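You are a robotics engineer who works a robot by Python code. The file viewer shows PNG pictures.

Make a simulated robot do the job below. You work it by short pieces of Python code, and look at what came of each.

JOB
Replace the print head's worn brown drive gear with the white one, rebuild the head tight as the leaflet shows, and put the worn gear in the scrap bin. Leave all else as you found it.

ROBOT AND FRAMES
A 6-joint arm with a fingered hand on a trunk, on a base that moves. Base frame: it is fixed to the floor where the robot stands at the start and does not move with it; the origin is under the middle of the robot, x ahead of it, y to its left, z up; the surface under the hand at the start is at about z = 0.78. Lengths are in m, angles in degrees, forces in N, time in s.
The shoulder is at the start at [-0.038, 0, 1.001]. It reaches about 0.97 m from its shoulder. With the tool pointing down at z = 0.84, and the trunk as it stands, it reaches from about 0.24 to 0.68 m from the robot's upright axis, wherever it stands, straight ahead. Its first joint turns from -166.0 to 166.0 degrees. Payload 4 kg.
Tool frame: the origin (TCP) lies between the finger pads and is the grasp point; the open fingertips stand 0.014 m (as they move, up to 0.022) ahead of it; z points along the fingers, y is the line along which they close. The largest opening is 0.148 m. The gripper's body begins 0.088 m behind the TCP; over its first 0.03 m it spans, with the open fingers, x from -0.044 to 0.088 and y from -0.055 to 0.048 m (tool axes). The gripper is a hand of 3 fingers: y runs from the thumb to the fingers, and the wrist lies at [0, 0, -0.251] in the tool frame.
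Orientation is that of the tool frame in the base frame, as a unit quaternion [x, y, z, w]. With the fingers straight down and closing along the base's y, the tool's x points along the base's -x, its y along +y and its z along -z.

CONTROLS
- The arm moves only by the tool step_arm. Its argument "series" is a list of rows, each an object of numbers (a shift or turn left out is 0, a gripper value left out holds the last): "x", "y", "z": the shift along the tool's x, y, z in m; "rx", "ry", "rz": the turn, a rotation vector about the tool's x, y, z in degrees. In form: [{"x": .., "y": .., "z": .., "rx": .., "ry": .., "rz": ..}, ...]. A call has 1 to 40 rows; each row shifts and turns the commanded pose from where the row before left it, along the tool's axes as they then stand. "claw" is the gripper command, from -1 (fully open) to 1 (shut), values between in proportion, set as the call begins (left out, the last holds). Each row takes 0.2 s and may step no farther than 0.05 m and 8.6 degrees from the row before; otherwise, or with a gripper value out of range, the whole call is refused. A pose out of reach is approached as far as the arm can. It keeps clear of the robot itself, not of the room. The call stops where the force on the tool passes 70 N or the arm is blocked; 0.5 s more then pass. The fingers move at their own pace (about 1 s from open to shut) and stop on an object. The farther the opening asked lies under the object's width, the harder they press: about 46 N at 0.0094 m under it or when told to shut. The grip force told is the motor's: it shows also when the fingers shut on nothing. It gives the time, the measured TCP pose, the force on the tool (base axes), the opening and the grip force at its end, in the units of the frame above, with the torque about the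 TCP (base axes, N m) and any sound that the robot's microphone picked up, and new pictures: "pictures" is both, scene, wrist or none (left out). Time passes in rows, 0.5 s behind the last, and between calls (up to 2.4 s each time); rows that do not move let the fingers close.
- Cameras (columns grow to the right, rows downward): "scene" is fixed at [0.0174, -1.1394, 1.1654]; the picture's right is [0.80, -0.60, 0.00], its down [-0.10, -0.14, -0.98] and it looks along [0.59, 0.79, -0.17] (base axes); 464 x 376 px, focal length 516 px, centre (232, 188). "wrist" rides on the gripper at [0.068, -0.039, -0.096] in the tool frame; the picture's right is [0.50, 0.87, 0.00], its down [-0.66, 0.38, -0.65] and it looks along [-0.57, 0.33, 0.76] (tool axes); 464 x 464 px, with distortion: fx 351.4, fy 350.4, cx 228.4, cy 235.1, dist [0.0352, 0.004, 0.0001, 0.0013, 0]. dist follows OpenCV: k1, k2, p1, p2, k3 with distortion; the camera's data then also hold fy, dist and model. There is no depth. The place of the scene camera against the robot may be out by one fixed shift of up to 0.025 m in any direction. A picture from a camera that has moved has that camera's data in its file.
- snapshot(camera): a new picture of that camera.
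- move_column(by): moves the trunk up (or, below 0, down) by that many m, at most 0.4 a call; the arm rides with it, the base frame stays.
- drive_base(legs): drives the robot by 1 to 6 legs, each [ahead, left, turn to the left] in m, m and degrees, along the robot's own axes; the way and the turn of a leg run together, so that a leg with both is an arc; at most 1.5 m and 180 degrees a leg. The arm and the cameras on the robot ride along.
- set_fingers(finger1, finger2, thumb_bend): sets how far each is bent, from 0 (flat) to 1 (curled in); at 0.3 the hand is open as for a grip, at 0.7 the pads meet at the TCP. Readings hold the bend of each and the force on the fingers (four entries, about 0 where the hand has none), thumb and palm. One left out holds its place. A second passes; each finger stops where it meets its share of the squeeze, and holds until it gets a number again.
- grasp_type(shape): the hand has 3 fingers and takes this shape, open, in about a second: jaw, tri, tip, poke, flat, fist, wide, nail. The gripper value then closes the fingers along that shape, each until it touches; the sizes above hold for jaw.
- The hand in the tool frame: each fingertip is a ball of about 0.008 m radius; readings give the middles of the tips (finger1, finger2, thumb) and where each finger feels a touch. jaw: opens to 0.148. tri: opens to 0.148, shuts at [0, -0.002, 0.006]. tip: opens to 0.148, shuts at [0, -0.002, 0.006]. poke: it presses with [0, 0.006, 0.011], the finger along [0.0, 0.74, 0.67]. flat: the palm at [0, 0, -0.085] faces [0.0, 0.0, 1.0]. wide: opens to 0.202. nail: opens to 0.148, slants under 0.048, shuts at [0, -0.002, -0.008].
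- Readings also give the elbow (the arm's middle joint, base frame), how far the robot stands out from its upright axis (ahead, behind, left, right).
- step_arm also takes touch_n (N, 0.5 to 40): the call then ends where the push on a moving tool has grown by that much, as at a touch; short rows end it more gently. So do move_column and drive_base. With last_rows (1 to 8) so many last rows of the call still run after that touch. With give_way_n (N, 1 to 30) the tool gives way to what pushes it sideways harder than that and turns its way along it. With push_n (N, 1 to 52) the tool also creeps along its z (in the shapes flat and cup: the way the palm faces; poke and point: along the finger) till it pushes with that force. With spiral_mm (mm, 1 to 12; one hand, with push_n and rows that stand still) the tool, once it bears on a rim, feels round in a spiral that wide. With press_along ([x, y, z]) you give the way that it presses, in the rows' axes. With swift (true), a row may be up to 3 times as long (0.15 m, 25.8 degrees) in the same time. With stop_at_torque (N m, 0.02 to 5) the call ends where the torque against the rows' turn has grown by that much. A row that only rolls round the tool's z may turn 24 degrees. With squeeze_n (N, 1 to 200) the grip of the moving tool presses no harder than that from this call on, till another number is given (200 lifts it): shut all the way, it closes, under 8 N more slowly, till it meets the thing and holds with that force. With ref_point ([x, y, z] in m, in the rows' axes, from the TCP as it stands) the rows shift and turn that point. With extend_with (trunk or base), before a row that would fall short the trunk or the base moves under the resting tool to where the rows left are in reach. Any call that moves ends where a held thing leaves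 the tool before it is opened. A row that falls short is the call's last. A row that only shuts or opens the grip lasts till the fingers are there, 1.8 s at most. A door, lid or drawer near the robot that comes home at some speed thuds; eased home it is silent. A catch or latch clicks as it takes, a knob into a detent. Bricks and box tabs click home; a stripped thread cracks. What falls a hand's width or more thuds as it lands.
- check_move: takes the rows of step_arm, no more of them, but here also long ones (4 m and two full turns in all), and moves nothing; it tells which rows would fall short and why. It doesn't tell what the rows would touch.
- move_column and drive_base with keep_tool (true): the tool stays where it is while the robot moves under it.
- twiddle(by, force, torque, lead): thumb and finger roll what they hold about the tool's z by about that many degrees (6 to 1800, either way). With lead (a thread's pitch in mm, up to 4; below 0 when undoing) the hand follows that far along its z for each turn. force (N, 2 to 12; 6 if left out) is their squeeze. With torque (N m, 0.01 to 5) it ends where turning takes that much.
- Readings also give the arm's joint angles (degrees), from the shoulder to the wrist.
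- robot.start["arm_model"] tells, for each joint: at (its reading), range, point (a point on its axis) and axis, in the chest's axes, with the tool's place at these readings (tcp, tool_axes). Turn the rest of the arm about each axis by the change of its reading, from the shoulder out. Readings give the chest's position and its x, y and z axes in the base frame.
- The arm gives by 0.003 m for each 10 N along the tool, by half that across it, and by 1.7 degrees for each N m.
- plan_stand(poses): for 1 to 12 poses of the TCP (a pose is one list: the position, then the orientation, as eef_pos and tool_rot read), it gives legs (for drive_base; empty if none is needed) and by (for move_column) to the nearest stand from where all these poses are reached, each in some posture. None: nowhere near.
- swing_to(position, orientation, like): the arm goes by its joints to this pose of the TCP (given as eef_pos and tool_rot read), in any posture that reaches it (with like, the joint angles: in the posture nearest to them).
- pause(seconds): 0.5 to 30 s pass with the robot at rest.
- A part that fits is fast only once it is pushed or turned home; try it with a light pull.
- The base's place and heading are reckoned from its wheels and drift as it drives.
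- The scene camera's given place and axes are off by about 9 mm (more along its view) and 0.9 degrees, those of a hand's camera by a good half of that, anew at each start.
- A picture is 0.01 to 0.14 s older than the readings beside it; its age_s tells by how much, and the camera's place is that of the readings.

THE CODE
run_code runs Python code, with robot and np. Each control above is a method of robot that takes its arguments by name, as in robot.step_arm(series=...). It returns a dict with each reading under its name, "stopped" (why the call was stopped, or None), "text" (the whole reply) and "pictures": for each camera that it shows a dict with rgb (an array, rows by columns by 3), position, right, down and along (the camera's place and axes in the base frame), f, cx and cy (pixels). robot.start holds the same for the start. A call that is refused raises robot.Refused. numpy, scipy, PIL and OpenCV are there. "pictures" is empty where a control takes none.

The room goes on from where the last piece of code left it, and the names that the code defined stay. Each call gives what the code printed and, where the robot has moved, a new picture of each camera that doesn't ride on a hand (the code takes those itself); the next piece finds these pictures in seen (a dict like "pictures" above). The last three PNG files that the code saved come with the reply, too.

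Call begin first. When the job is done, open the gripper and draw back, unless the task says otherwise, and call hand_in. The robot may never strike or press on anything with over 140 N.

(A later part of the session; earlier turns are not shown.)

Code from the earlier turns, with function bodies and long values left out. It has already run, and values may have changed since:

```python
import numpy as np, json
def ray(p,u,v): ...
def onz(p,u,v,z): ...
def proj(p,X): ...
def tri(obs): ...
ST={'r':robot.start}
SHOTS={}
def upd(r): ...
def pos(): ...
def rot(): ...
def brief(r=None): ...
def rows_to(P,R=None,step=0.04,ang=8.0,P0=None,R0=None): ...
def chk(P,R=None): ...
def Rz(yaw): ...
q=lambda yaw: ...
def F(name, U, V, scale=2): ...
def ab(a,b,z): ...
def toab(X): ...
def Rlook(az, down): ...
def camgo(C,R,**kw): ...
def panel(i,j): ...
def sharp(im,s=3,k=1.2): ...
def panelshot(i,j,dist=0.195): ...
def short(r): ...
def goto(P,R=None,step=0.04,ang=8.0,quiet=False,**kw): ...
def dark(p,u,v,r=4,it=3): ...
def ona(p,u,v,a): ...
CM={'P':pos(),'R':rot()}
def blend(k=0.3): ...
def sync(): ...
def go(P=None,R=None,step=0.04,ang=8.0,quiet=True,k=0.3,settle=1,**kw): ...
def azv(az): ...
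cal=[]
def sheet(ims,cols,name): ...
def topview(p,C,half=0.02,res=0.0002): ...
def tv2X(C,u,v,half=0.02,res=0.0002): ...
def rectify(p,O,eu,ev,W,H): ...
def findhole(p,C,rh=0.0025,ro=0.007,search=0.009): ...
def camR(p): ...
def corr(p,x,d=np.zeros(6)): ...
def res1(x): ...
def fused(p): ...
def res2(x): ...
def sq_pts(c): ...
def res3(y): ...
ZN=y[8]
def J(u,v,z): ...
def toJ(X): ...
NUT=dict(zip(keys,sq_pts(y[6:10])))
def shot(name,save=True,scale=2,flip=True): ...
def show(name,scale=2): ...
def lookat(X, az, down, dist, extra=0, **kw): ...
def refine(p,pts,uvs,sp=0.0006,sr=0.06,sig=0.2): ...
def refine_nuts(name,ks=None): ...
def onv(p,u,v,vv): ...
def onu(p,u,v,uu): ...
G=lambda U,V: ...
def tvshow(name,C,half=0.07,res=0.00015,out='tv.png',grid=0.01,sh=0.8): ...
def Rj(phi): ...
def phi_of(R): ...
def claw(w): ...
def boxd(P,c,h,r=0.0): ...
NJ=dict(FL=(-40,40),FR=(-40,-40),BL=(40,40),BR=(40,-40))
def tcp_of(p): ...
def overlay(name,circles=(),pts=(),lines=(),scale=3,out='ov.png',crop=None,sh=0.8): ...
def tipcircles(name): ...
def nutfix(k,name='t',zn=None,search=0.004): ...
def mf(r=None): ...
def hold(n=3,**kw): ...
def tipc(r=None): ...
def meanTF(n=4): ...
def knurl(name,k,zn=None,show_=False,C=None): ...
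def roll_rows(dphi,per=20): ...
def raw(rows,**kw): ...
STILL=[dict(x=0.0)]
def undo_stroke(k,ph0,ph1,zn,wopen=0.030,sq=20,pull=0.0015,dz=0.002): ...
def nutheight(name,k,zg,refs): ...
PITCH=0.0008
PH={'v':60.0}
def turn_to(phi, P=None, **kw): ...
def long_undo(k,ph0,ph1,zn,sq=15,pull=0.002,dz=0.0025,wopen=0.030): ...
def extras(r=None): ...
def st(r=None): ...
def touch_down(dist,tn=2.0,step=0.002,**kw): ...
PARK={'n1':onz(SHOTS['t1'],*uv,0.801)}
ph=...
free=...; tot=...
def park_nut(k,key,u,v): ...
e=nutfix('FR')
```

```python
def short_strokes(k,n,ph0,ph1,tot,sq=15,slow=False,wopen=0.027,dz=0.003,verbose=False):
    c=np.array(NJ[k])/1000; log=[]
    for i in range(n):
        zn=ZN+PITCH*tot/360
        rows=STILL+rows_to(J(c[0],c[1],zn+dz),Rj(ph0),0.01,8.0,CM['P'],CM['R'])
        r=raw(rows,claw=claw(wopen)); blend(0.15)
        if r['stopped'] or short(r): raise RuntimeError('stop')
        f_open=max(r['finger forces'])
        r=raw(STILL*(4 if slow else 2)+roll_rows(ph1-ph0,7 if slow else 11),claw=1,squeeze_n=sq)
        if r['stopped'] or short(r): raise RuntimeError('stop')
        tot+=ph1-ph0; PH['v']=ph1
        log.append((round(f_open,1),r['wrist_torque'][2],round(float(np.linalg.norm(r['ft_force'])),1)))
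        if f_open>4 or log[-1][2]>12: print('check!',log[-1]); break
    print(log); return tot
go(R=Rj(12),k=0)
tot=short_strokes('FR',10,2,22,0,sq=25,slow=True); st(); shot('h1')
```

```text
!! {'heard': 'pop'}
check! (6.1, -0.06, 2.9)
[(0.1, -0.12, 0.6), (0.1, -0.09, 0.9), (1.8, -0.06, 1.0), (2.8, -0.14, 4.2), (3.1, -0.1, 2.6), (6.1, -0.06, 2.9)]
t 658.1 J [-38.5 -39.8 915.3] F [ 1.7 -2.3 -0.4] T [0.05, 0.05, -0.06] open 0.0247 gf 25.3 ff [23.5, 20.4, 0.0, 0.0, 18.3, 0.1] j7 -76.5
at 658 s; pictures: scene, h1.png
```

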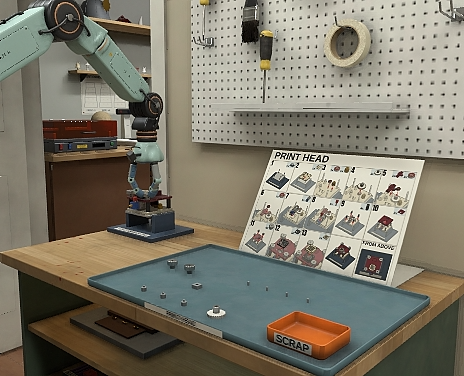

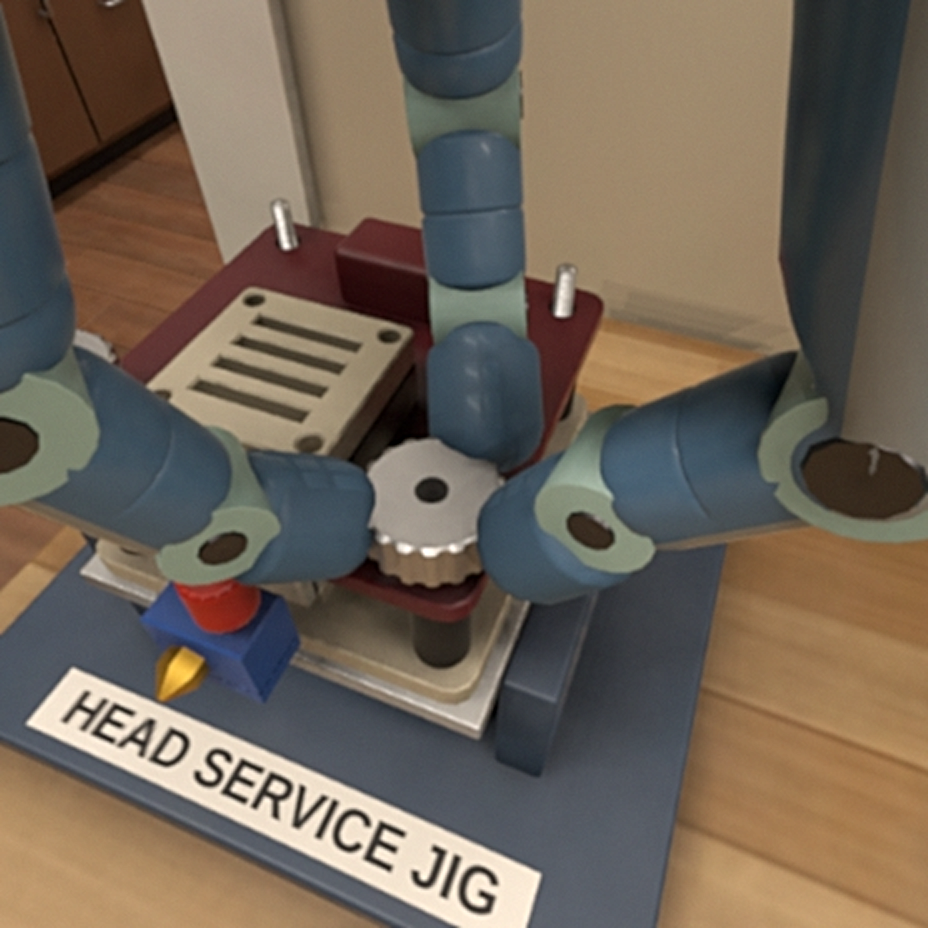

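```python
def tips():
    t=np.array(ST['r']['fingertips'])*1000
    print('tips r',np.hypot(t[:,0],t[:,1]).round(1),'ang',np.degrees(np.arctan2(t[:,1],t[:,0])).round(0),'z',t[:,2].round(1),'ff',ST['r']['finger forces'],'bend',ST['r']['bend'])
tips()
raw(STILL*3,claw=claw(0.029)); tips(); st()
raw([dict(z=-0.004)]*6+STILL,touch_n=4); tips(); st(); shot('h1')
go(J(-0.02,-0.02,0.965),Rj(30),claw=-1,settle=3); tips(); shot('m'); PH['v']=30
```

```text
tips r [17.3 15.8 15.2] ang [ 50. 178. -93.] z [4.9 2.7 2.6] ff [23.5, 20.4, 0.0, 0.0, 18.3, 0.1] bend [0.66, 0.68, 0.63]
tips r [19.8 17.  19.2] ang [ 50. 176. -90.] z [4.8 2.9 3.9] ff [0.5, 1.4, 0.0, 0.1, 1.1, 0.0] bend [0.64, 0.67, 0.62]
t 659.6 J [-38.4 -41.5 915.7] F [ 0.6 -1.3 -1.2] T [-0.02, 0.01, -0.05] open 0.0288 gf 0.0 ff [0.5, 1.4, 0.0, 0.1, 1.1, 0.0] j7 -76.5 
tips r [22.9 23.7 22.6] ang [ 31. 150. -89.] z [6.4 6.1 6. ] ff [0.0, 0.1, 0.0, 0.0, 0.1, 0.0] bend [0.62, 0.62, 0.62]
t 661.8 J [-39.5 -38.6 939.1] F [-0.6 -0.7  0.4] T [-0.01, 0.01, -0.01] open 0.0287 gf 0.0 ff [0.0, 0.1, 0.0, 0.0, 0.1, 0.0] j7 -76.5 
tips r [82.1 81.6 82.1] ang [ 30. 150. -90.] z [5.8 6.2 6.6] ff [0.0, 0.0, 0.0, 0.1, 0.1, 0.1] bend [0.3, 0.3, 0.3]
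at 663 s; pictures: scene, h1.png, m.png
```

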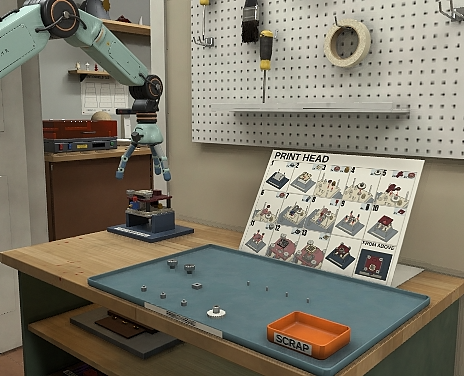

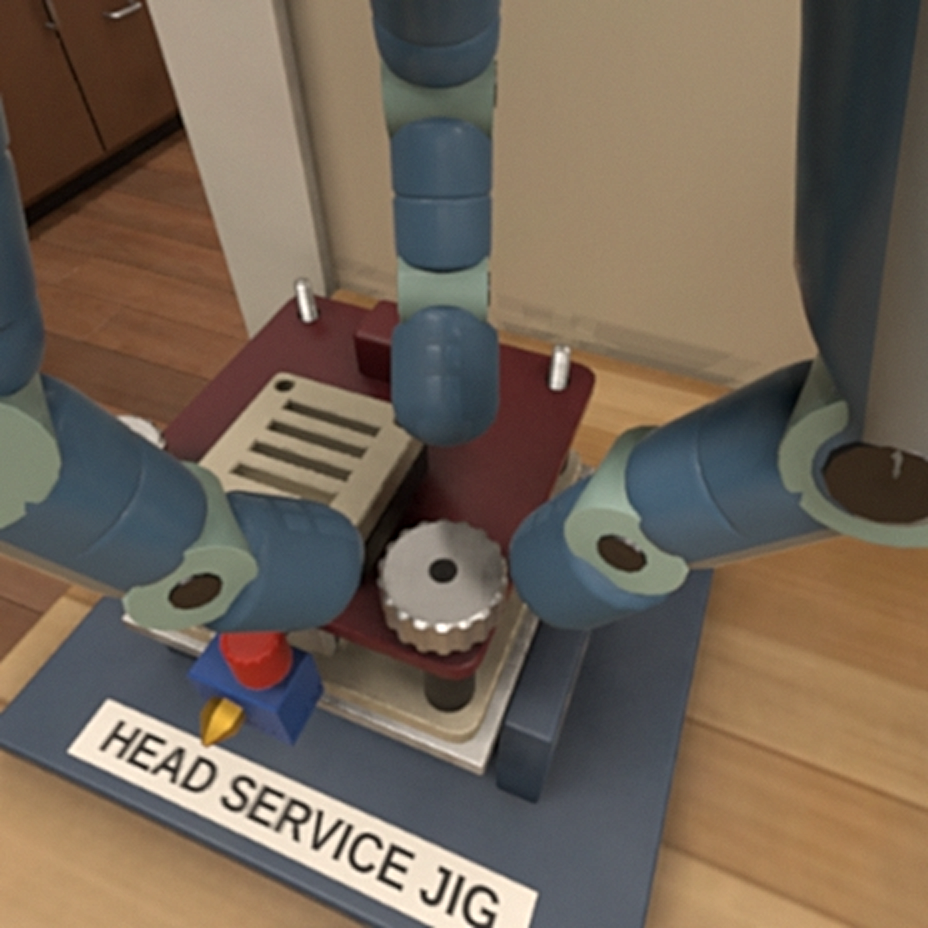

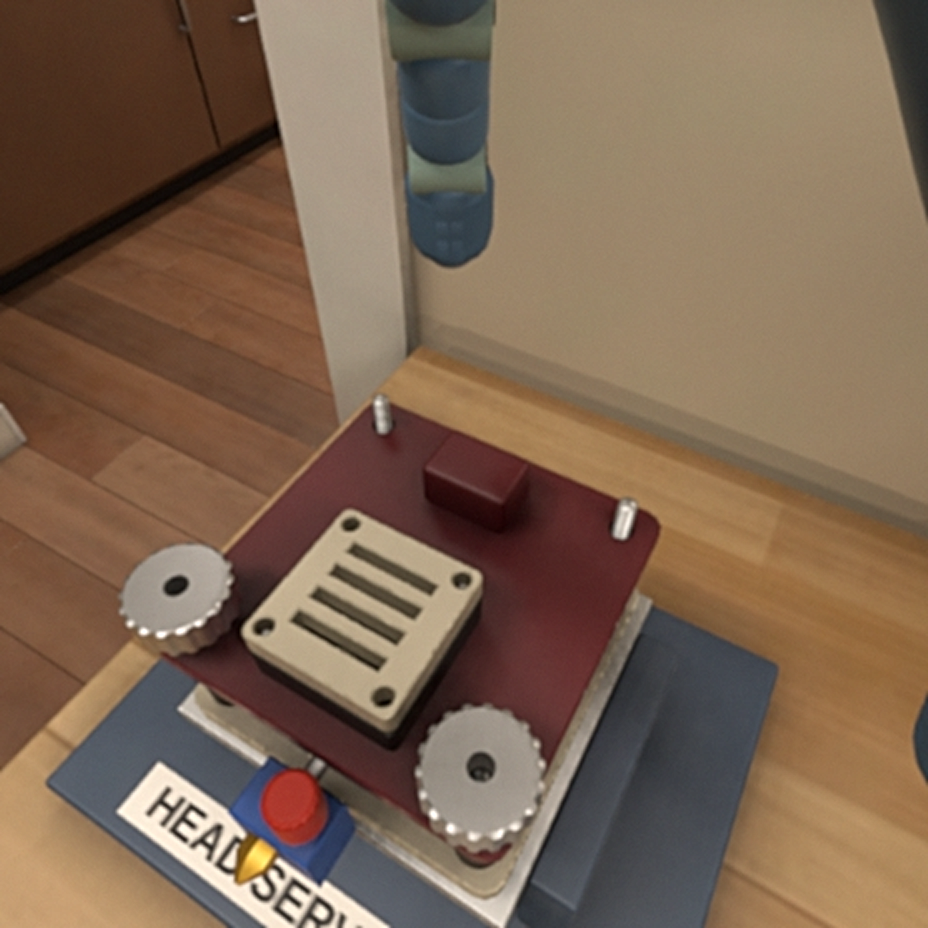

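```python
GH0=dict(gFL=(-37.7,16),gFR=(-37.7,-16),gBL=(-5.7,16),gBR=(-5.7,-16))
def holes3d(names,G0,z0,**kw):
    out={}
    for k,(u,v) in G0.items():
        obs=[]
        for n in names:
            uv,s_=findhole(SHOTS[n],J(u/1000,v/1000,z0),**kw)
            if uv is not None: obs.append((SHOTS[n],uv[0],uv[1]))
        X,e=tri(obs); out[k]=X; print(k,len(obs),(toJ(X)*1000).round(2),np.abs(e).mean().round(2))
    return out
GH=holes3d(cal,GH0,0.911,rh=0.002,ro=0.0036,search=0.002)
shot('m0',save=False)
go(J(-0.03,0.0,0.96),Rj(-60),settle=3); shot('m1',save=False)
go(J(-0.01,0.0,0.96),Rj(-170),settle=3); shot('m2',save=False); PH['v']=-170
go(J(-0.02,0.0,0.96),Rj(-60),settle=0);go(J(-0.02,0.0,0.96),Rj(80),settle=3); shot('m3',save=False); PH['v']=80
for n in ('m0','m1','m2','m3'): refine_nuts(n,['FL','FR'])
_=holes3d(['m0','m1','m2','m3'],GH0,0.911,rh=0.002,ro=0.0036,search=0.003)
sheet([overlay(n,[(X,0.002) for X in GH.values()],scale=4,out=None,crop=(J(-0.022,0,0.905),330)) for n in ('m0','m1','m2','m3')],2,'a.png')
```

```text
gFL 36 [-38.14  15.99 911.09] 0.09
gFR 36 [-38.11 -16.04 910.82] 0.07
gBL 36 [ -6.13  15.98 910.85] 0.07
gBR 36 [ -6.2  -15.99 911.09] 0.13
m0 2 [0.65 0.17 0.22] 0.4
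m1 2 [ 0.97  0.54 -0.52] 0.3
m2 2 [-0.17  0.51  0.01] 0.1
m3 2 [-0.01  0.05 -0.01] 0.2
gFL 4 [-37.71  16.57 910.96] 0.12
gFR 4 [-37.69 -15.5  910.59] 0.08
gBL 4 [ -5.66  16.53 910.73] 0.08
gBR 4 [ -5.73 -15.47 911.03] 0.15
at 677 s; pictures: scene, a.png
```

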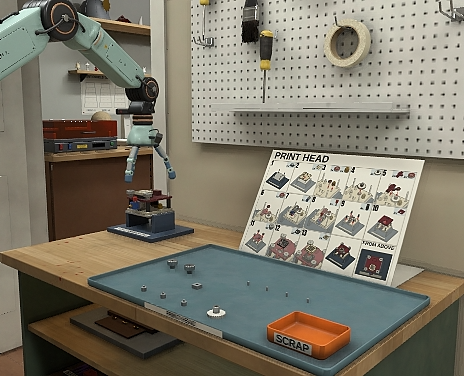

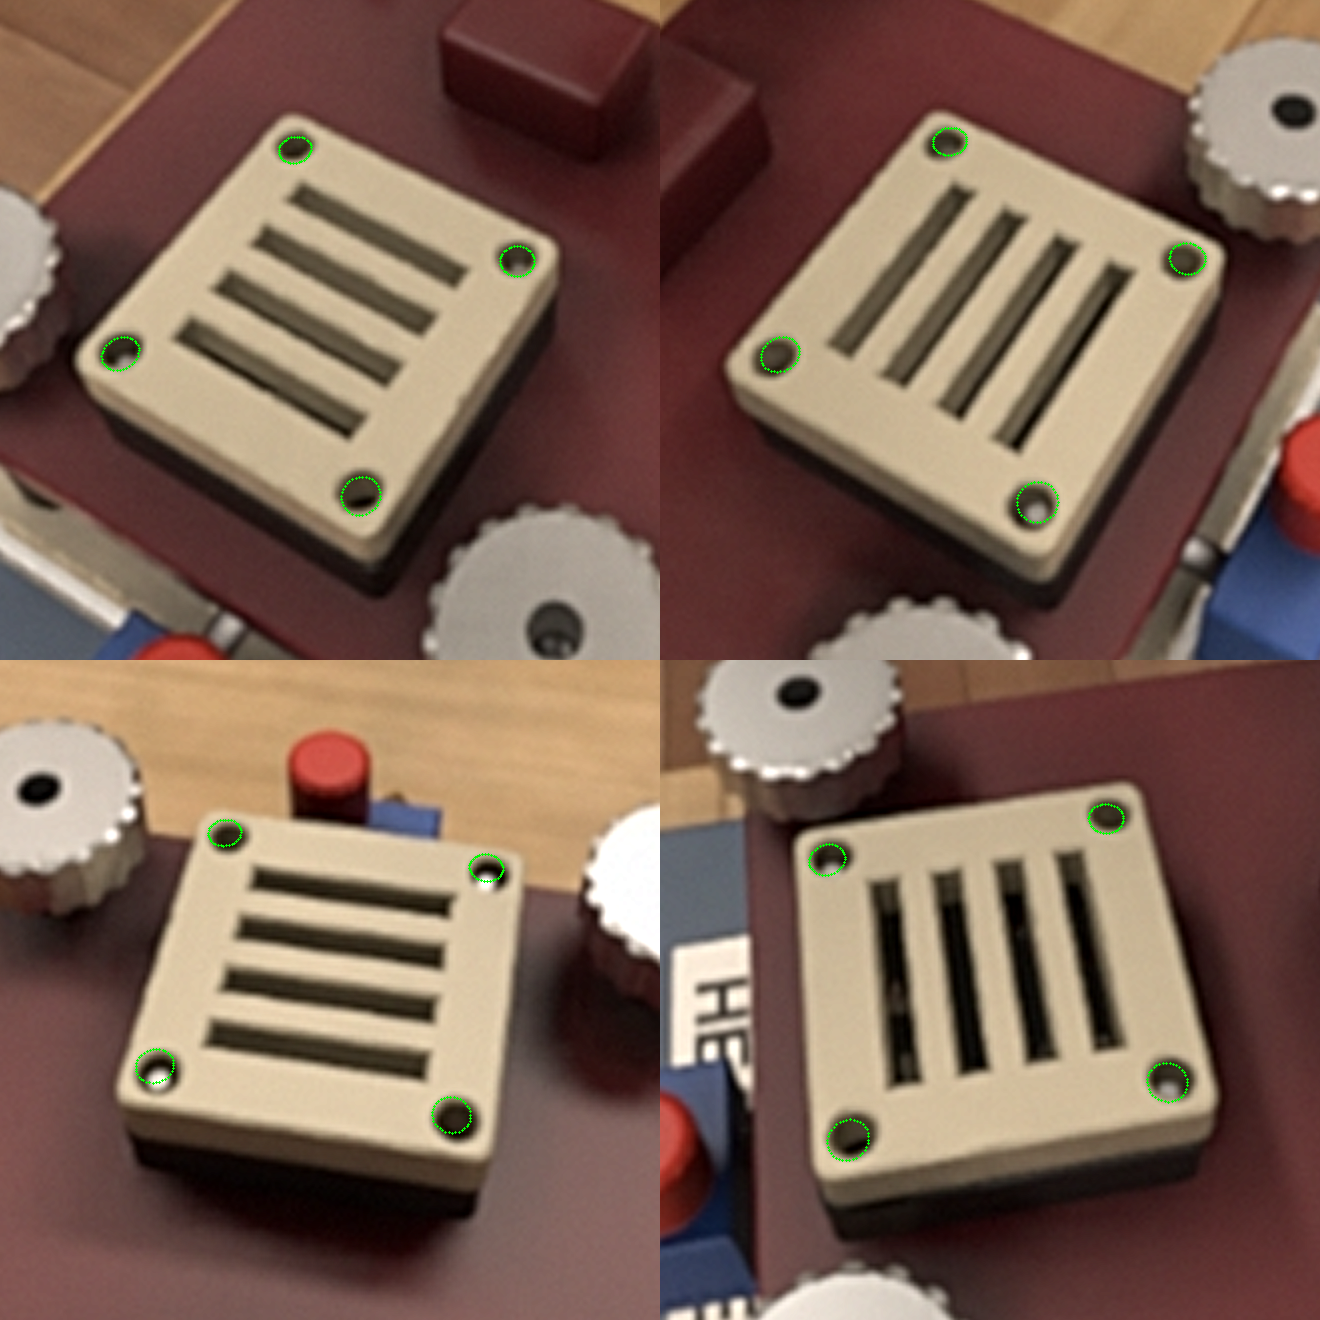

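```python
raw(STILL*2,claw=claw(0.012),squeeze_n=10)
turn_to(0,J(-0.022,0,0.945)); go(J(-0.022,0,0.932),step=0.01)
r=touch_down(0.012,tn=3,step=0.001); print(r.get('heard'))
for i in range(8):
    r=raw([dict(z=0.001)]+STILL*2); st()
    if r.get('heard') or mf()[2]>14: break
go(J(-0.022,0,0.945),step=0.01); st()
```

```text
touch_down: stopped in row 7: the force on the tool changed by t 684.9 J [-22.5   0.7 926.5] F [ 0.5  0.5 -0.2] T [0.01, 0.0, 0.0] open 0.0111 gf 0.1 ff [0.0, 0.0, 0.0, 0.1, 0.0, 0.0] j7 -51.3 {'heard': 'snap'}
snap
t 685.6 J [-22.5   0.5 926.3] F [ 0.3 -0.2  2.1] T [-0.03, 0.0, 0.04] open 0.0111 gf 0.1 ff [0.1, 0.1, 0.1, 0.0, 2.4, 0.1] j7 -51.3 
t 686.3 J [-22.5   0.7 926. ] F [-0.1 -0.1  4.7] T [0.03, 0.01, -0.01] open 0.0123 gf 0.0 ff [1.6, 1.3, 0.0, 0.0, 1.4, 0.1] j7 -51.3 
t 687.3 J [-21.7   0.9 926.3] F [-0.1 -0.4  6.8] T [-0.04, 0.01, 0.0] open 0.0125 gf 0.0 ff [2.7, 1.1, 0.0, 0.0, 2.9, 0.1] j7 -51.3 
t 688.1 J [-21.8   0.9 926.5] F [ 0.1 -0.5  9.1] T [-0.04, 0.02, 0.0] open 0.0117 gf 0.1 ff [3.7, 1.5, 0.0, 0.0, 4.3, 0.0] j7 -51.2 
t 688.8 J [-21.7   0.9 926.5] F [-0.1 -0.1 11.4] T [-0.04, 0.07, 0.01] open 0.0116 gf 0.0 ff [4.4, 1.4, 0.0, 0.0, 5.4, 0.0] j7 -51.3 
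t 689.5 J [-21.7   0.9 926.5] F [-0.4 -0.1 13.1] T [-0.05, 0.04, 0.01] open 0.0117 gf 0.1 ff [4.1, 2.3, 0.0, 0.0, 6.8, 0.0] j7 -51.3 
t 690.4 J [-21.7   1.1 926.3] F [-0.3  0.3 15.1] T [-0.06, 0.0, 0.05] open 0.0127 gf 0.1 ff [4.8, 4.6, 0.0, 0.1, 5.4, 0.0] j7 -51.3 
t 691.4 J [-22.2  -0.3 945.3] F [-0.1 -0.4 -0.5] T [-0.01, 0.02, 0.0] open 0.0128 gf 0.0 ff [0.0, 0.0, 0.1, 0.0, 0.1, 0.0] j7 -51.3
at 691 s; pictures: scene
```

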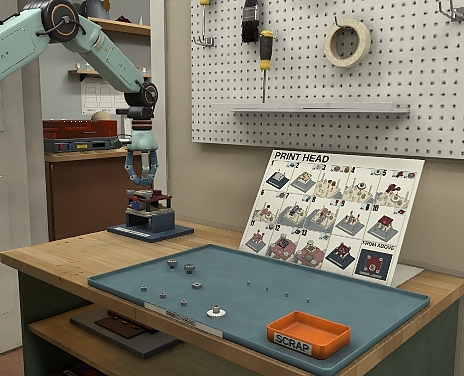

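```python
def tipdev():
    t=np.array(ST['r']['fingertips']); a=np.degrees(np.arctan2(t[:,1],t[:,0]))-[30,150,-90]; return ((a+180)%360-180).round(0)
def short_strokes(k,n,ph0,ph1,tot,sq=15,slow=False,wopen=0.031,dz=0.003,verbose=False):
    c=np.array(NJ[k])/1000; log=[]
    for i in range(n):
        zn=ZN+PITCH*tot/360
        rows=STILL*2+rows_to(J(c[0],c[1],zn+dz),Rj(ph0),0.01,8.5,CM['P'],CM['R'])
        r=raw(rows,claw=claw(wopen)); blend(0.15)
        if r['stopped'] or short(r): raise RuntimeError('stop')
        f_open=max(r['finger forces']); d0=tipdev()
        if f_open>1.0 or np.abs(d0).max()>9: print('open fingers not free',r['finger forces'],d0,r.get('touch')); break
        r=raw(STILL*(4 if slow else 2)+roll_rows(ph1-ph0,6 if slow else 11),claw=1,squeeze_n=sq)
        if r['stopped'] or short(r): raise RuntimeError('stop')
        tot+=ph1-ph0; PH['v']=ph1
        log.append((r['wrist_torque'][2],round(float(np.linalg.norm(r['ft_force'])),1)))
        if verbose: print(d0,tipdev(),log[-1],r['finger forces'])
        if log[-1][1]>12: print('check!',log[-1]); break
    if not verbose: print('Tz',[l[0] for l in log],'Fmax',max([l[1] for l in log]+[0]))
    return tot
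go(J(-0.04,-0.04,0.945),Rj(12),claw=claw(0.031),settle=2); go(J(-0.04,-0.04,0.930)); print(nutfix('FR')*1000)
go(J(-0.04,-0.04,ZN+0.003),step=0.004,touch_n=3,settle=2); print(nutfix('FR')*1000)
tot=short_strokes('FR',8,4,21,60,sq=20,slow=True,verbose=True); st(); shot('h1')
```

```text
[ 1.9969  0.4588 17.6701]
[ 0.546  -0.0957  3.0527]
[ 1. -1. -2.] [10. 11.  0.] (-0.06, 1.4) [14.6, 14.0, 0.0, 0.0, 15.2, 0.0]
[-1.  0.  1.] [11.  4.  0.] (-0.15, 1.7) [17.6, 15.9, 0.0, 0.1, 17.1, 0.1]
[2. 2. 1.] [8. 9. 0.] (-0.09, 2.9) [19.2, 17.1, 0.0, 0.0, 16.8, 0.1]
[ 1. -0. -1.] [11.  9.  1.] (-0.12, 1.3) [19.2, 16.0, 0.0, 0.1, 18.2, 0.0]
[1. 1. 1.] [8. 8. 1.] (-0.12, 3.9) [19.0, 16.2, 0.0, 0.1, 16.3, 0.0]
[-1.  2. -1.] [13.  3.  0.] (-0.08, 4.7) [17.9, 16.6, 0.1, 0.0, 17.3, 0.0]
[-1. -1. -1.] [6. 8. 1.] (-0.08, 3.2) [18.6, 16.0, 0.0, 0.0, 19.1, 0.1]
[-0. -1. -2.] [10.  9. -1.] (-0.04, 1.7) [19.8, 16.5, 0.0, 0.0, 18.9, 0.1]
t 735.4 J [-38.6 -38.4 915. ] F [-1.5 -0.5  0.6] T [-0.01, 0.04, -0.04] open 0.0197 gf 20.2 ff [19.8, 16.5, 0.0, 0.0, 18.9, 0.1] j7 -75.9
at 735 s; pictures: scene, h1.png
```

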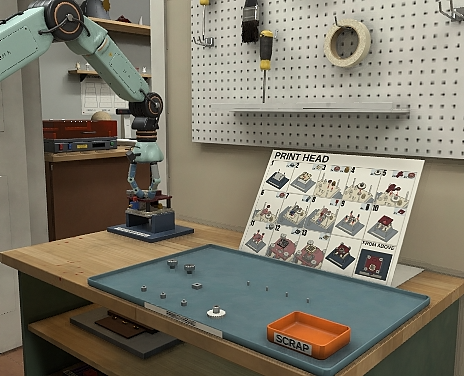

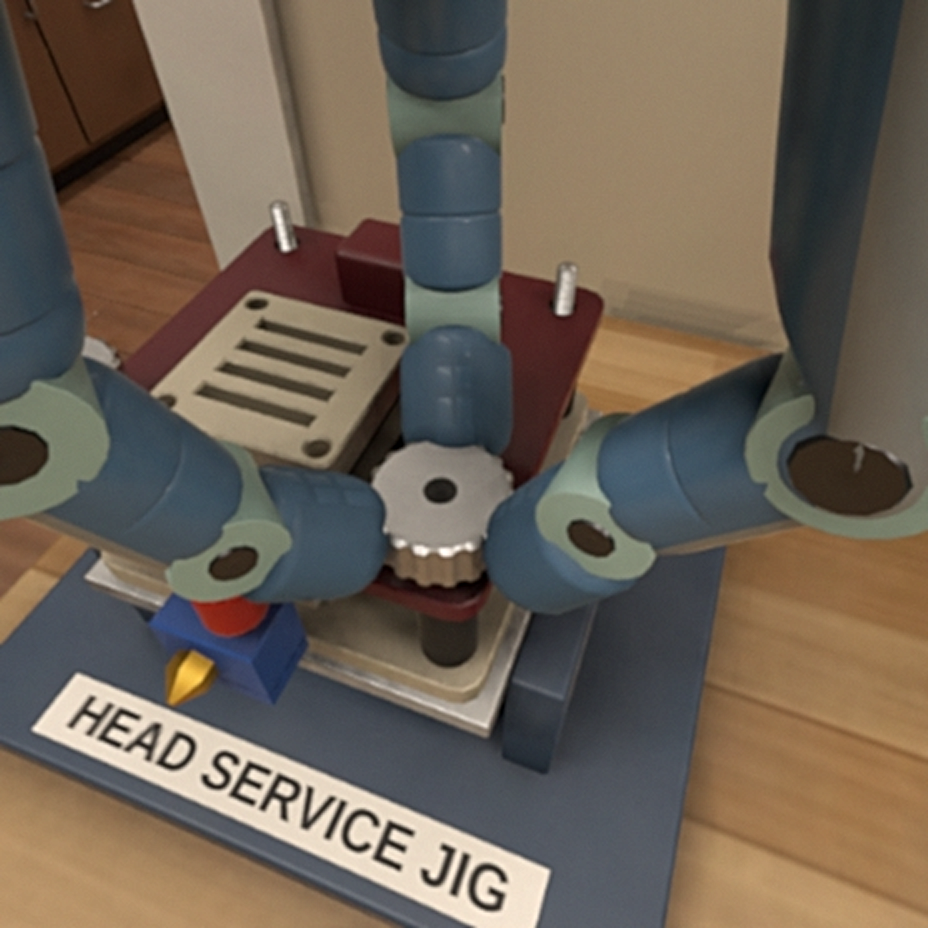

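```python
tot=short_strokes('FR',8,4,21,130,sq=20,slow=True,verbose=True)
tot=short_strokes('FR',16,4,21,tot-40,sq=12); print(tipdev()); st()
def measure_front(k,zg):
    raw(STILL*2,claw=claw(0.031)); go(CM['P']+[0,0,0.035],step=0.012,k=0.1)
    go(J(-0.03,0.0,0.965),Rj(0),claw=claw(0.10),settle=3); PH['v']=0; p=shot('m',save=False)
    P_=[];U=[]
    for g,X in GH.items():
        uv,s_=findhole(p,X,rh=0.002,ro=0.0036,search=0.003)
        if uv is not None: P_.append(X);U.append(uv)
    o='FL' if k=='FR' else 'FR'
    q,s_=refine(p,P_,U); SHOTS['m']=q; out={}
    for kk in ('FL','FR'):
        C=NUT[kk].copy(); C[2]=zg if kk==k else ZN
        uv,_=findhole(q,C,search=0.005)
        if uv is None: continue
        o,d=ray(q,*uv); h=d[:2]/np.linalg.norm(d[:2]); out[kk]=round(1000*(o[2]+d[2]*((C-o)[:2]@h)/np.linalg.norm(d[:2])-ZN),2)
    show('m'); print(len(P_),out); return out
measure_front('FR',ZN+0.001); print(tot)
```

```text
[1. 1. 0.] [ 7. 10.  3.] (-0.09, 0.8) [20.3, 15.9, 0.0, 0.0, 19.1, 0.0]
[ 2. -1.  0.] [11.  6. -1.] (-0.03, 1.0) [19.3, 17.5, 0.1, 0.1, 18.6, 0.0]
[ 2. -0. -1.] [12.  5. -1.] (-0.04, 1.8) [18.1, 16.9, 0.1, 0.0, 17.5, 0.1]
[-3.  2. -1.] [6. 7. 1.] (-0.03, 2.7) [20.3, 16.8, 0.0, 0.1, 17.1, 0.0]
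[-1.  3. -1.] [10.  6.  0.] (-0.05, 3.1) [19.1, 16.8, 0.1, 0.0, 17.6, 0.0]
[-1.  0. -2.] [10.  6. -0.] (-0.04, 2.1) [17.2, 17.2, 0.0, 0.1, 16.3, 0.0]
[-0.  3. -1.] [ 1.  6. -3.] (-0.1, 0.9) [17.9, 18.7, 0.0, 0.0, 17.0, 0.0]
[2. 1. 0.] [ 5.  9. -2.] (-0.11, 1.5) [16.8, 19.8, 0.0, 0.1, 17.1, 0.0]
Tz [-0.08, -0.09, -0.14, -0.12, -0.1, -0.07, -0.09, -0.06, -0.08, -0.06, -0.05, -0.06, 0.0, -0.07, -0.04, -0.02] Fmax 2.6
[ 1.  1. -3.]
t 839.2 J [-40.6 -40.7 915.5] F [-1.1 -0.8 -1.3] T [-0.02, -0.01, -0.02] open 0.0211 gf 11.5 ff [9.8, 10.2, 0.0, 0.1, 11.1, 0.0] j7 -75.8 
4 {'FL': np.float64(-0.47), 'FR': np.float64(1.53)}
498
at 843 s; pictures: scene, m.png
```

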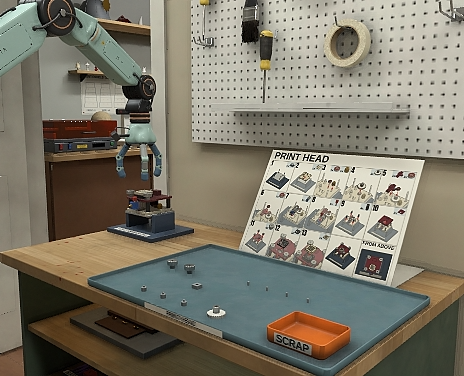

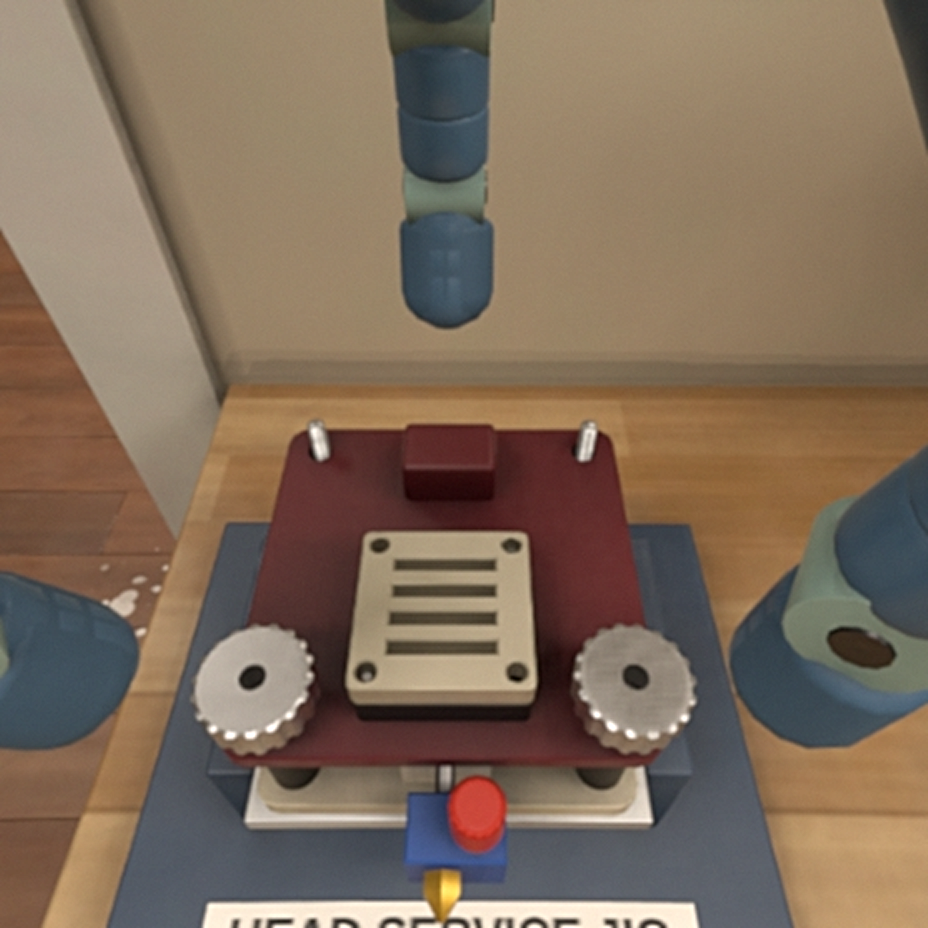

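```python
def approach(k,phi,zn,w=0.031,dz=0.003):
    c=np.array(NJ[k])/1000
    turn_to(phi,J(c[0],c[1],0.95),claw=claw(w)); raw(STILL); go(J(c[0],c[1],zn+0.02)); 
    e=nutfix(k,zn=zn); print('above',None if e is None else (e*1000).round(1))
    r=go(J(c[0],c[1],zn+dz),step=0.004,touch_n=3,settle=1)
    if r['stopped']: raise RuntimeError('touch on approach')
def pulltest(pull=0.002):
    f0=mf(raw(STILL*3))[2]; r=raw([dict(z=-pull)]+STILL*3); Fp=mf(r)[2]; free=Fp>-1.0
    if free:
        r=raw([dict(z=-0.0015)]+STILL*3); Fp=mf(r)[2]; free=Fp>-1.2; pull+=0.0015
    if not free: raw([dict(z=pull)])
    print('pull',round(f0,1),round(Fp,1),free); return free
tot=400
approach('FR',12,ZN+PITCH*tot/360)
tot=short_strokes('FR',30,4,21,tot,sq=12); print(tot); free=pulltest()
tot=short_strokes('FR',26,4,21,tot,sq=12); print(tot); free=pulltest()
```

```text
above [-0.1 -0.5 19.5]
Tz [0.01, 0.01, -0.03, -0.03, -0.02, -0.06, 0.0, -0.01, -0.04, 0.01, 0.0, -0.04, 0.03, -0.04, 0.01, 0.0, 0.0, 0.0, -0.02, -0.01, -0.04, 0.0, -0.03, -0.04, -0.01, -0.02, -0.05, -0.01, -0.06, 0.0] Fmax 3.4
910
pull 0.2 -3.9 False
Tz [-0.02, -0.03, -0.03, 0.0, -0.03, -0.02, -0.01, -0.04, -0.04, -0.04, -0.03, -0.03, -0.06, -0.04, -0.01, -0.02, -0.04, -0.04, -0.04, -0.01, -0.02, -0.02, -0.03, -0.04, -0.04, 0.03] Fmax 3.4
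1352
pull 0.1 -3.2 False
at 1073 s; pictures: scene
```

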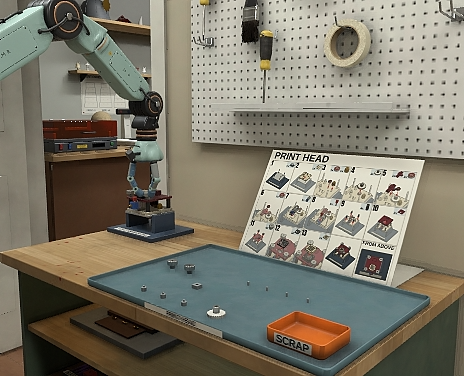

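```python
n=0
while not free and n<10:
    t2=short_strokes('FR',4,4,21,min(tot,1400),sq=12); tot+=68; n+=1; print(tot); free=pulltest()
if free:
    raw(STILL*2,claw=1,squeeze_n=15); park_nut('FR','n3',-0.26,-0.32)
```

```text
Tz [-0.04, -0.07, -0.01, -0.05] Fmax 3.2
1420
pull 0.2 -4.0 False
Tz [-0.02, -0.05, -0.02, -0.02] Fmax 2.0
1488
pull 0.0 -3.7 False
Tz [-0.01, -0.04, 0.02, -0.02] Fmax 3.0
1556
pull 0.0 -3.7 False
Tz [-0.02, -0.01, -0.02, 0.0] Fmax 2.6
1624
pull -0.0 -3.9 False
Tz [-0.03, -0.03, -0.04, 0.0] Fmax 3.5
1692
pull -0.2 -4.0 False
Tz [-0.07, 0.01, -0.01, -0.02] Fmax 3.5
1760
pull -0.1 -4.8 False
Tz [-0.04, -0.05, 0.0, 0.02] Fmax 2.3
1828
pull -0.2 -0.5 True
t 1200.2 J [-39.5 -40.5 937.1] F [ 0.4  0.  -0.5] T [0.01, 0.02, 0.02] open 0.0214 gf 15.5 ff [12.8, 12.3, 0.1, 0.0, 14.9, 0.1] j7 -76.3 
touch_down: stopped in row 11: the force on the tool changed b t 1209.5 J [-260.3 -318.6  803.7] F [-0.4 -0.1  1. ] T [0.03, 0.01, -0.01] open 0.0221 gf 14.7 ff [14.5, 11.2, 0.0, 0.0, 15.3, 0.0] j7 -80.1 
[-0.26   -0.3179  0.801 ]
at 1213 s; pictures: scene, h1.png, t1.png
```

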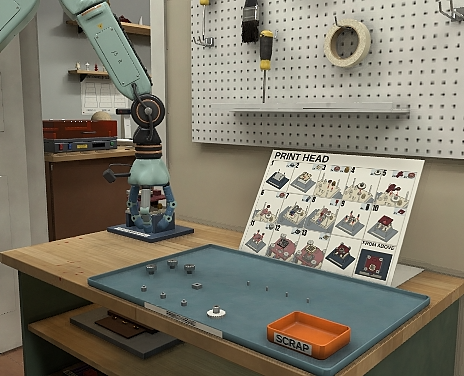

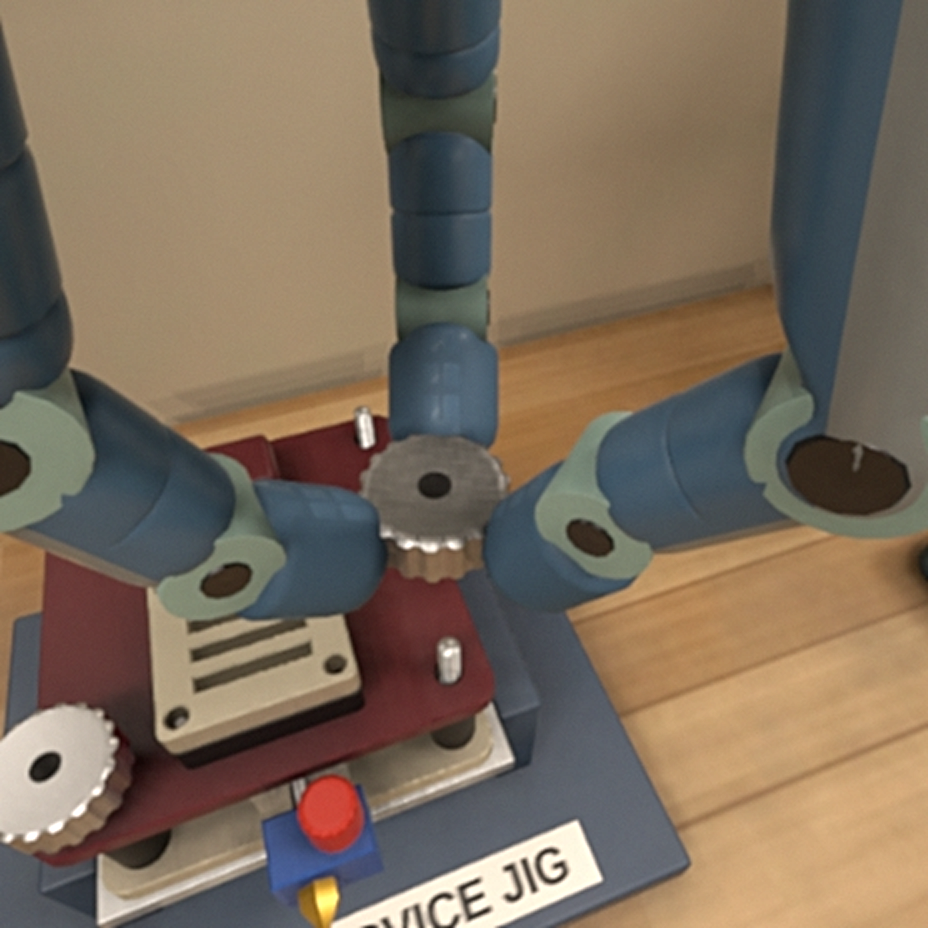

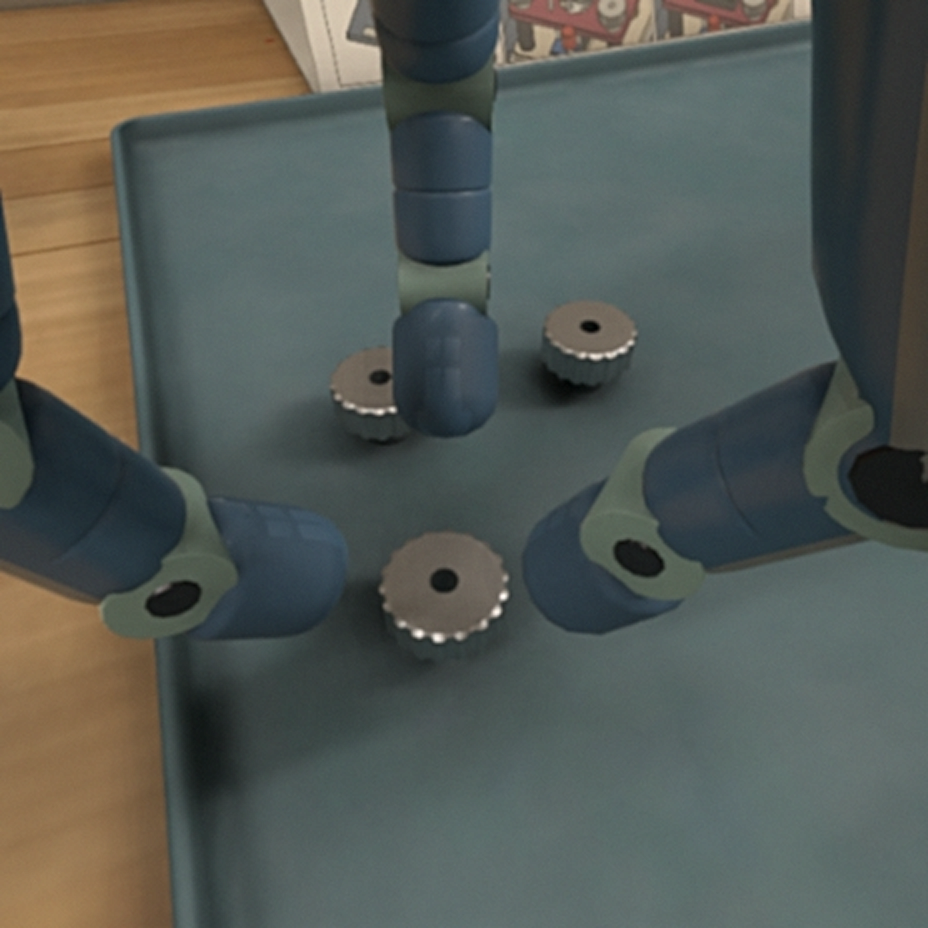

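```python
go(J(-0.10,-0.12,0.96),Rj(-12),settle=0,claw=claw(0.031)); PH['v']=-12
approach('FL',-12,ZN)
go(R=Rj(-4),k=0,ang=3,settle=2); print(ST['r']['finger forces'],ST['r'].get('touch')); shot('h1')
tot=short_strokes('FL',10,-21,-4,0,sq=20,slow=True,verbose=True); st(); shot('h2')
```

```text
above [ 0.9  0.3 19.9]
[0.0, 0.1, 0.1, 0.0, 0.0, 0.1] None
[-0. -2.  1.] [4. 6. 1.] (-0.12, 2.0) [17.7, 21.1, 0.0, 0.1, 18.4, 0.0]
[-2.  2.  0.] [ 2. 11. -2.] (-0.14, 3.7) [16.3, 17.1, 0.0, 0.0, 18.1, 0.0]
[ 2.  1. -1.] [10. 11.  0.] (-0.11, 0.7) [17.1, 16.8, 0.0, 0.0, 18.4, 0.0]
[ 3.  1. -1.] [ 7.  9. -1.] (-0.11, 2.2) [18.4, 16.6, 0.0, 0.0, 18.6, 0.1]
[ 2. -1.  0.] [12. 10.  2.] (-0.04, 0.9) [16.3, 15.4, 0.0, 0.0, 16.1, 0.0]
[1. 2. 0.] [12.  8.  1.] (-0.02, 1.6) [18.6, 16.7, 0.0, 0.0, 17.9, 0.0]
[ 0. -2. -1.] [4. 3. 0.] (-0.08, 4.1) [17.0, 18.7, 0.0, 0.1, 20.0, 0.0]
[ 1.  2. -0.] [3. 5. 2.] (-0.09, 1.7) [16.3, 17.9, 0.1, 0.1, 17.3, 0.0]
[-2.  1.  0.] [ 3.  2. -4.] (-0.09, 0.6) [18.9, 15.3, 0.0, 0.0, 18.2, 0.0]
[-1.  0.  1.] [ 4.  2. -1.] (-0.09, 1.3) [11.7, 14.0, 0.0, 0.1, 15.5, 0.0]
t 1265.1 J [-40.3  39.7 915.6] F [-0.5  1.   0.6] T [-0.03, 0.05, -0.09] open 0.0199 gf 19.1 ff [11.7, 14.0, 0.0, 0.1, 15.5, 0.0] j7 -42.6
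at 1265 s; pictures: scene, h1.png, h2.png
```

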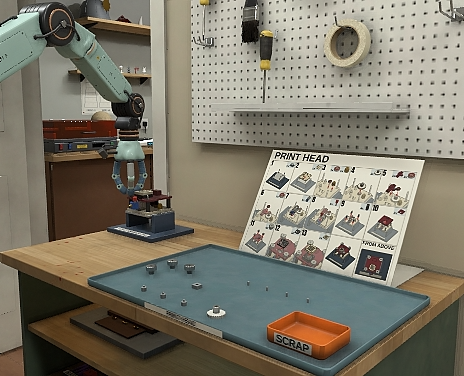

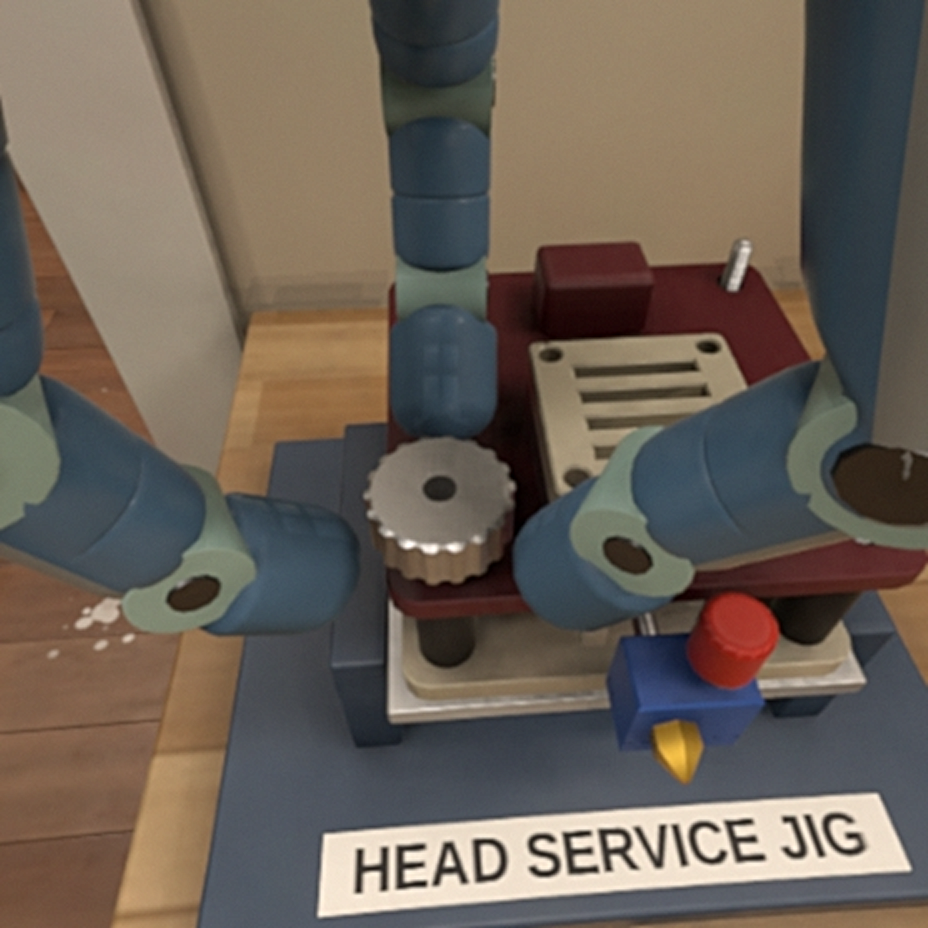

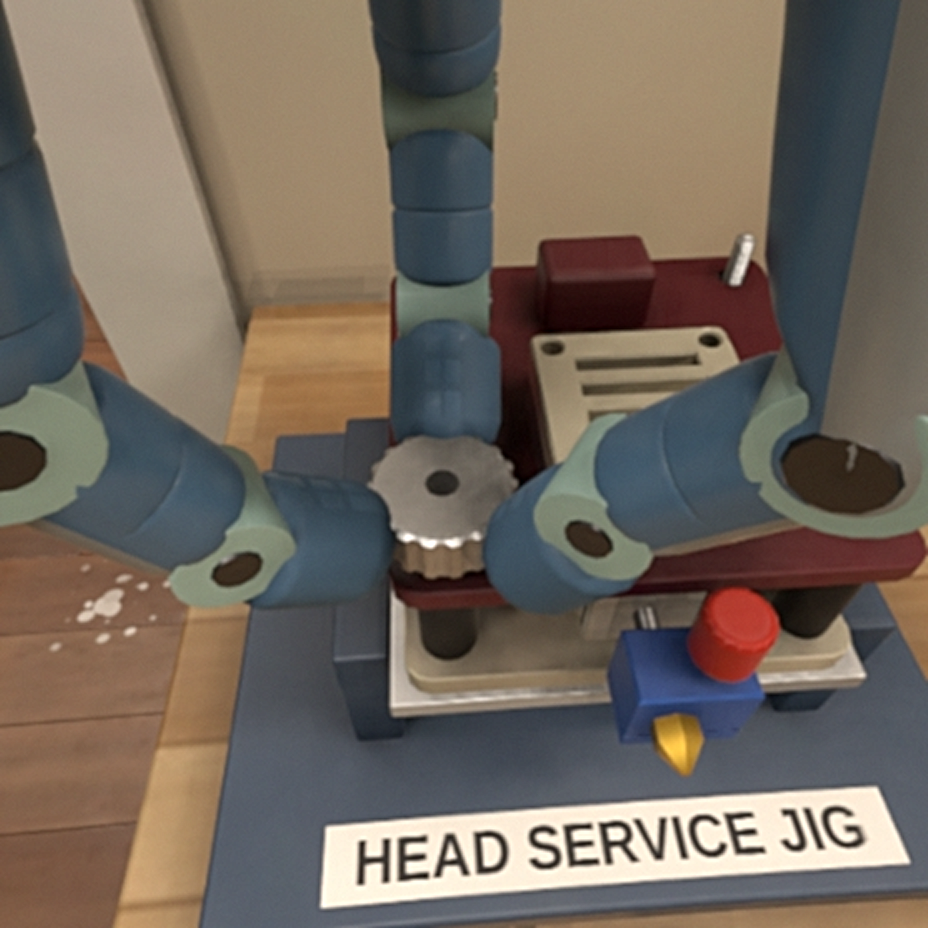

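```python
tot=short_strokes('FL',8,-21,-4,100,sq=20,slow=True)
tot=short_strokes('FL',40,-21,-4,180,sq=12); print(tot); free=pulltest()
```

```text
Tz [-0.06, -0.01, -0.05, -0.03, -0.06, -0.07, -0.04, -0.02] Fmax 3.5
Tz [0.0, 0.01, -0.06, -0.02, -0.03, -0.06, -0.03, 0.0, -0.02, 0.01, -0.03, -0.01, -0.02, -0.02, -0.03, -0.03, 0.0, -0.01, 0.0, -0.02, -0.03, 0.0, -0.04, -0.04, 0.01, -0.03, -0.03, 0.0, -0.03, -0.03, -0.04, -0.02, 0.02, -0.02, -0.06, -0.03, -0.06, -0.01, -0.03, -0.02] Fmax 3.4
860
pull -0.4 -3.5 False
at 1466 s; pictures: scene
```

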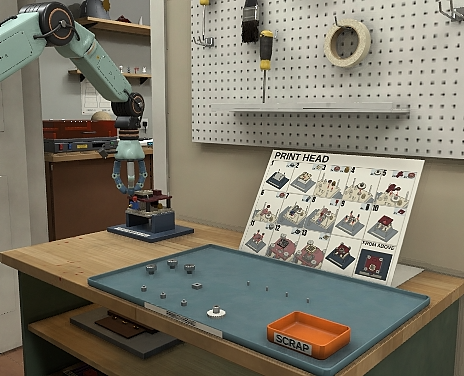

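```python
if not free:
    tot=short_strokes('FL',30,-21,-4,tot-60,sq=12); print(tot); free=pulltest()
n=0
while not free and n<10:
    t2=short_strokes('FL',4,-21,-4,min(tot,1350),sq=12); tot+=68; n+=1; print(tot); free=pulltest()
if free:
    raw(STILL*2,claw=1,squeeze_n=15); park_nut('FL','n4',-0.26,-0.38)
```

```text
Tz [-0.04, -0.01, -0.02, 0.01, -0.02, -0.02, -0.02, -0.04, 0.0, -0.04, -0.01, 0.01, -0.03, 0.0, -0.01, -0.01, -0.04, -0.01, -0.02, -0.02, -0.06, -0.02, -0.04, -0.02, -0.03, -0.02, -0.03, -0.02, -0.03, -0.02] Fmax 3.4
1310
pull -0.0 -4.2 False
Tz [-0.05, 0.02, 0.02, -0.05] Fmax 3.1
1378
pull -0.1 -2.6 False
Tz [-0.03, -0.06, 0.0, -0.01] Fmax 3.1
1446
pull 0.2 -3.1 False
Tz [0.0, -0.01, 0.0, 0.0] Fmax 3.7
1514
pull -0.0 -2.6 False
Tz [-0.06, -0.03, -0.01, 0.03] Fmax 1.0
1582
pull -0.1 -0.2 True
t 1658.0 J [-40.3  41.2 935.1] F [ 0.4 -0.1 -0.2] T [0.01, -0.01, 0.01] open 0.021 gf 15.1 ff [11.4, 12.8, 0.0, 0.0, 13.7, 0.0] j7 -42.6 
touch_down: stopped in row 11: the force on the tool changed b t 1667.8 J [-259.4 -380.4  804.9] F [-0.7 -0.4 -0.4] T [0.02, 0.01, -0.04] open 0.0218 gf 15.1 ff [10.3, 14.5, 0.0, 0.0, 15.3, 0.0] j7 -85.6 
[-0.2586 -0.3819  0.801 ]
at 1671 s; pictures: scene, h1.png, t1.png
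```

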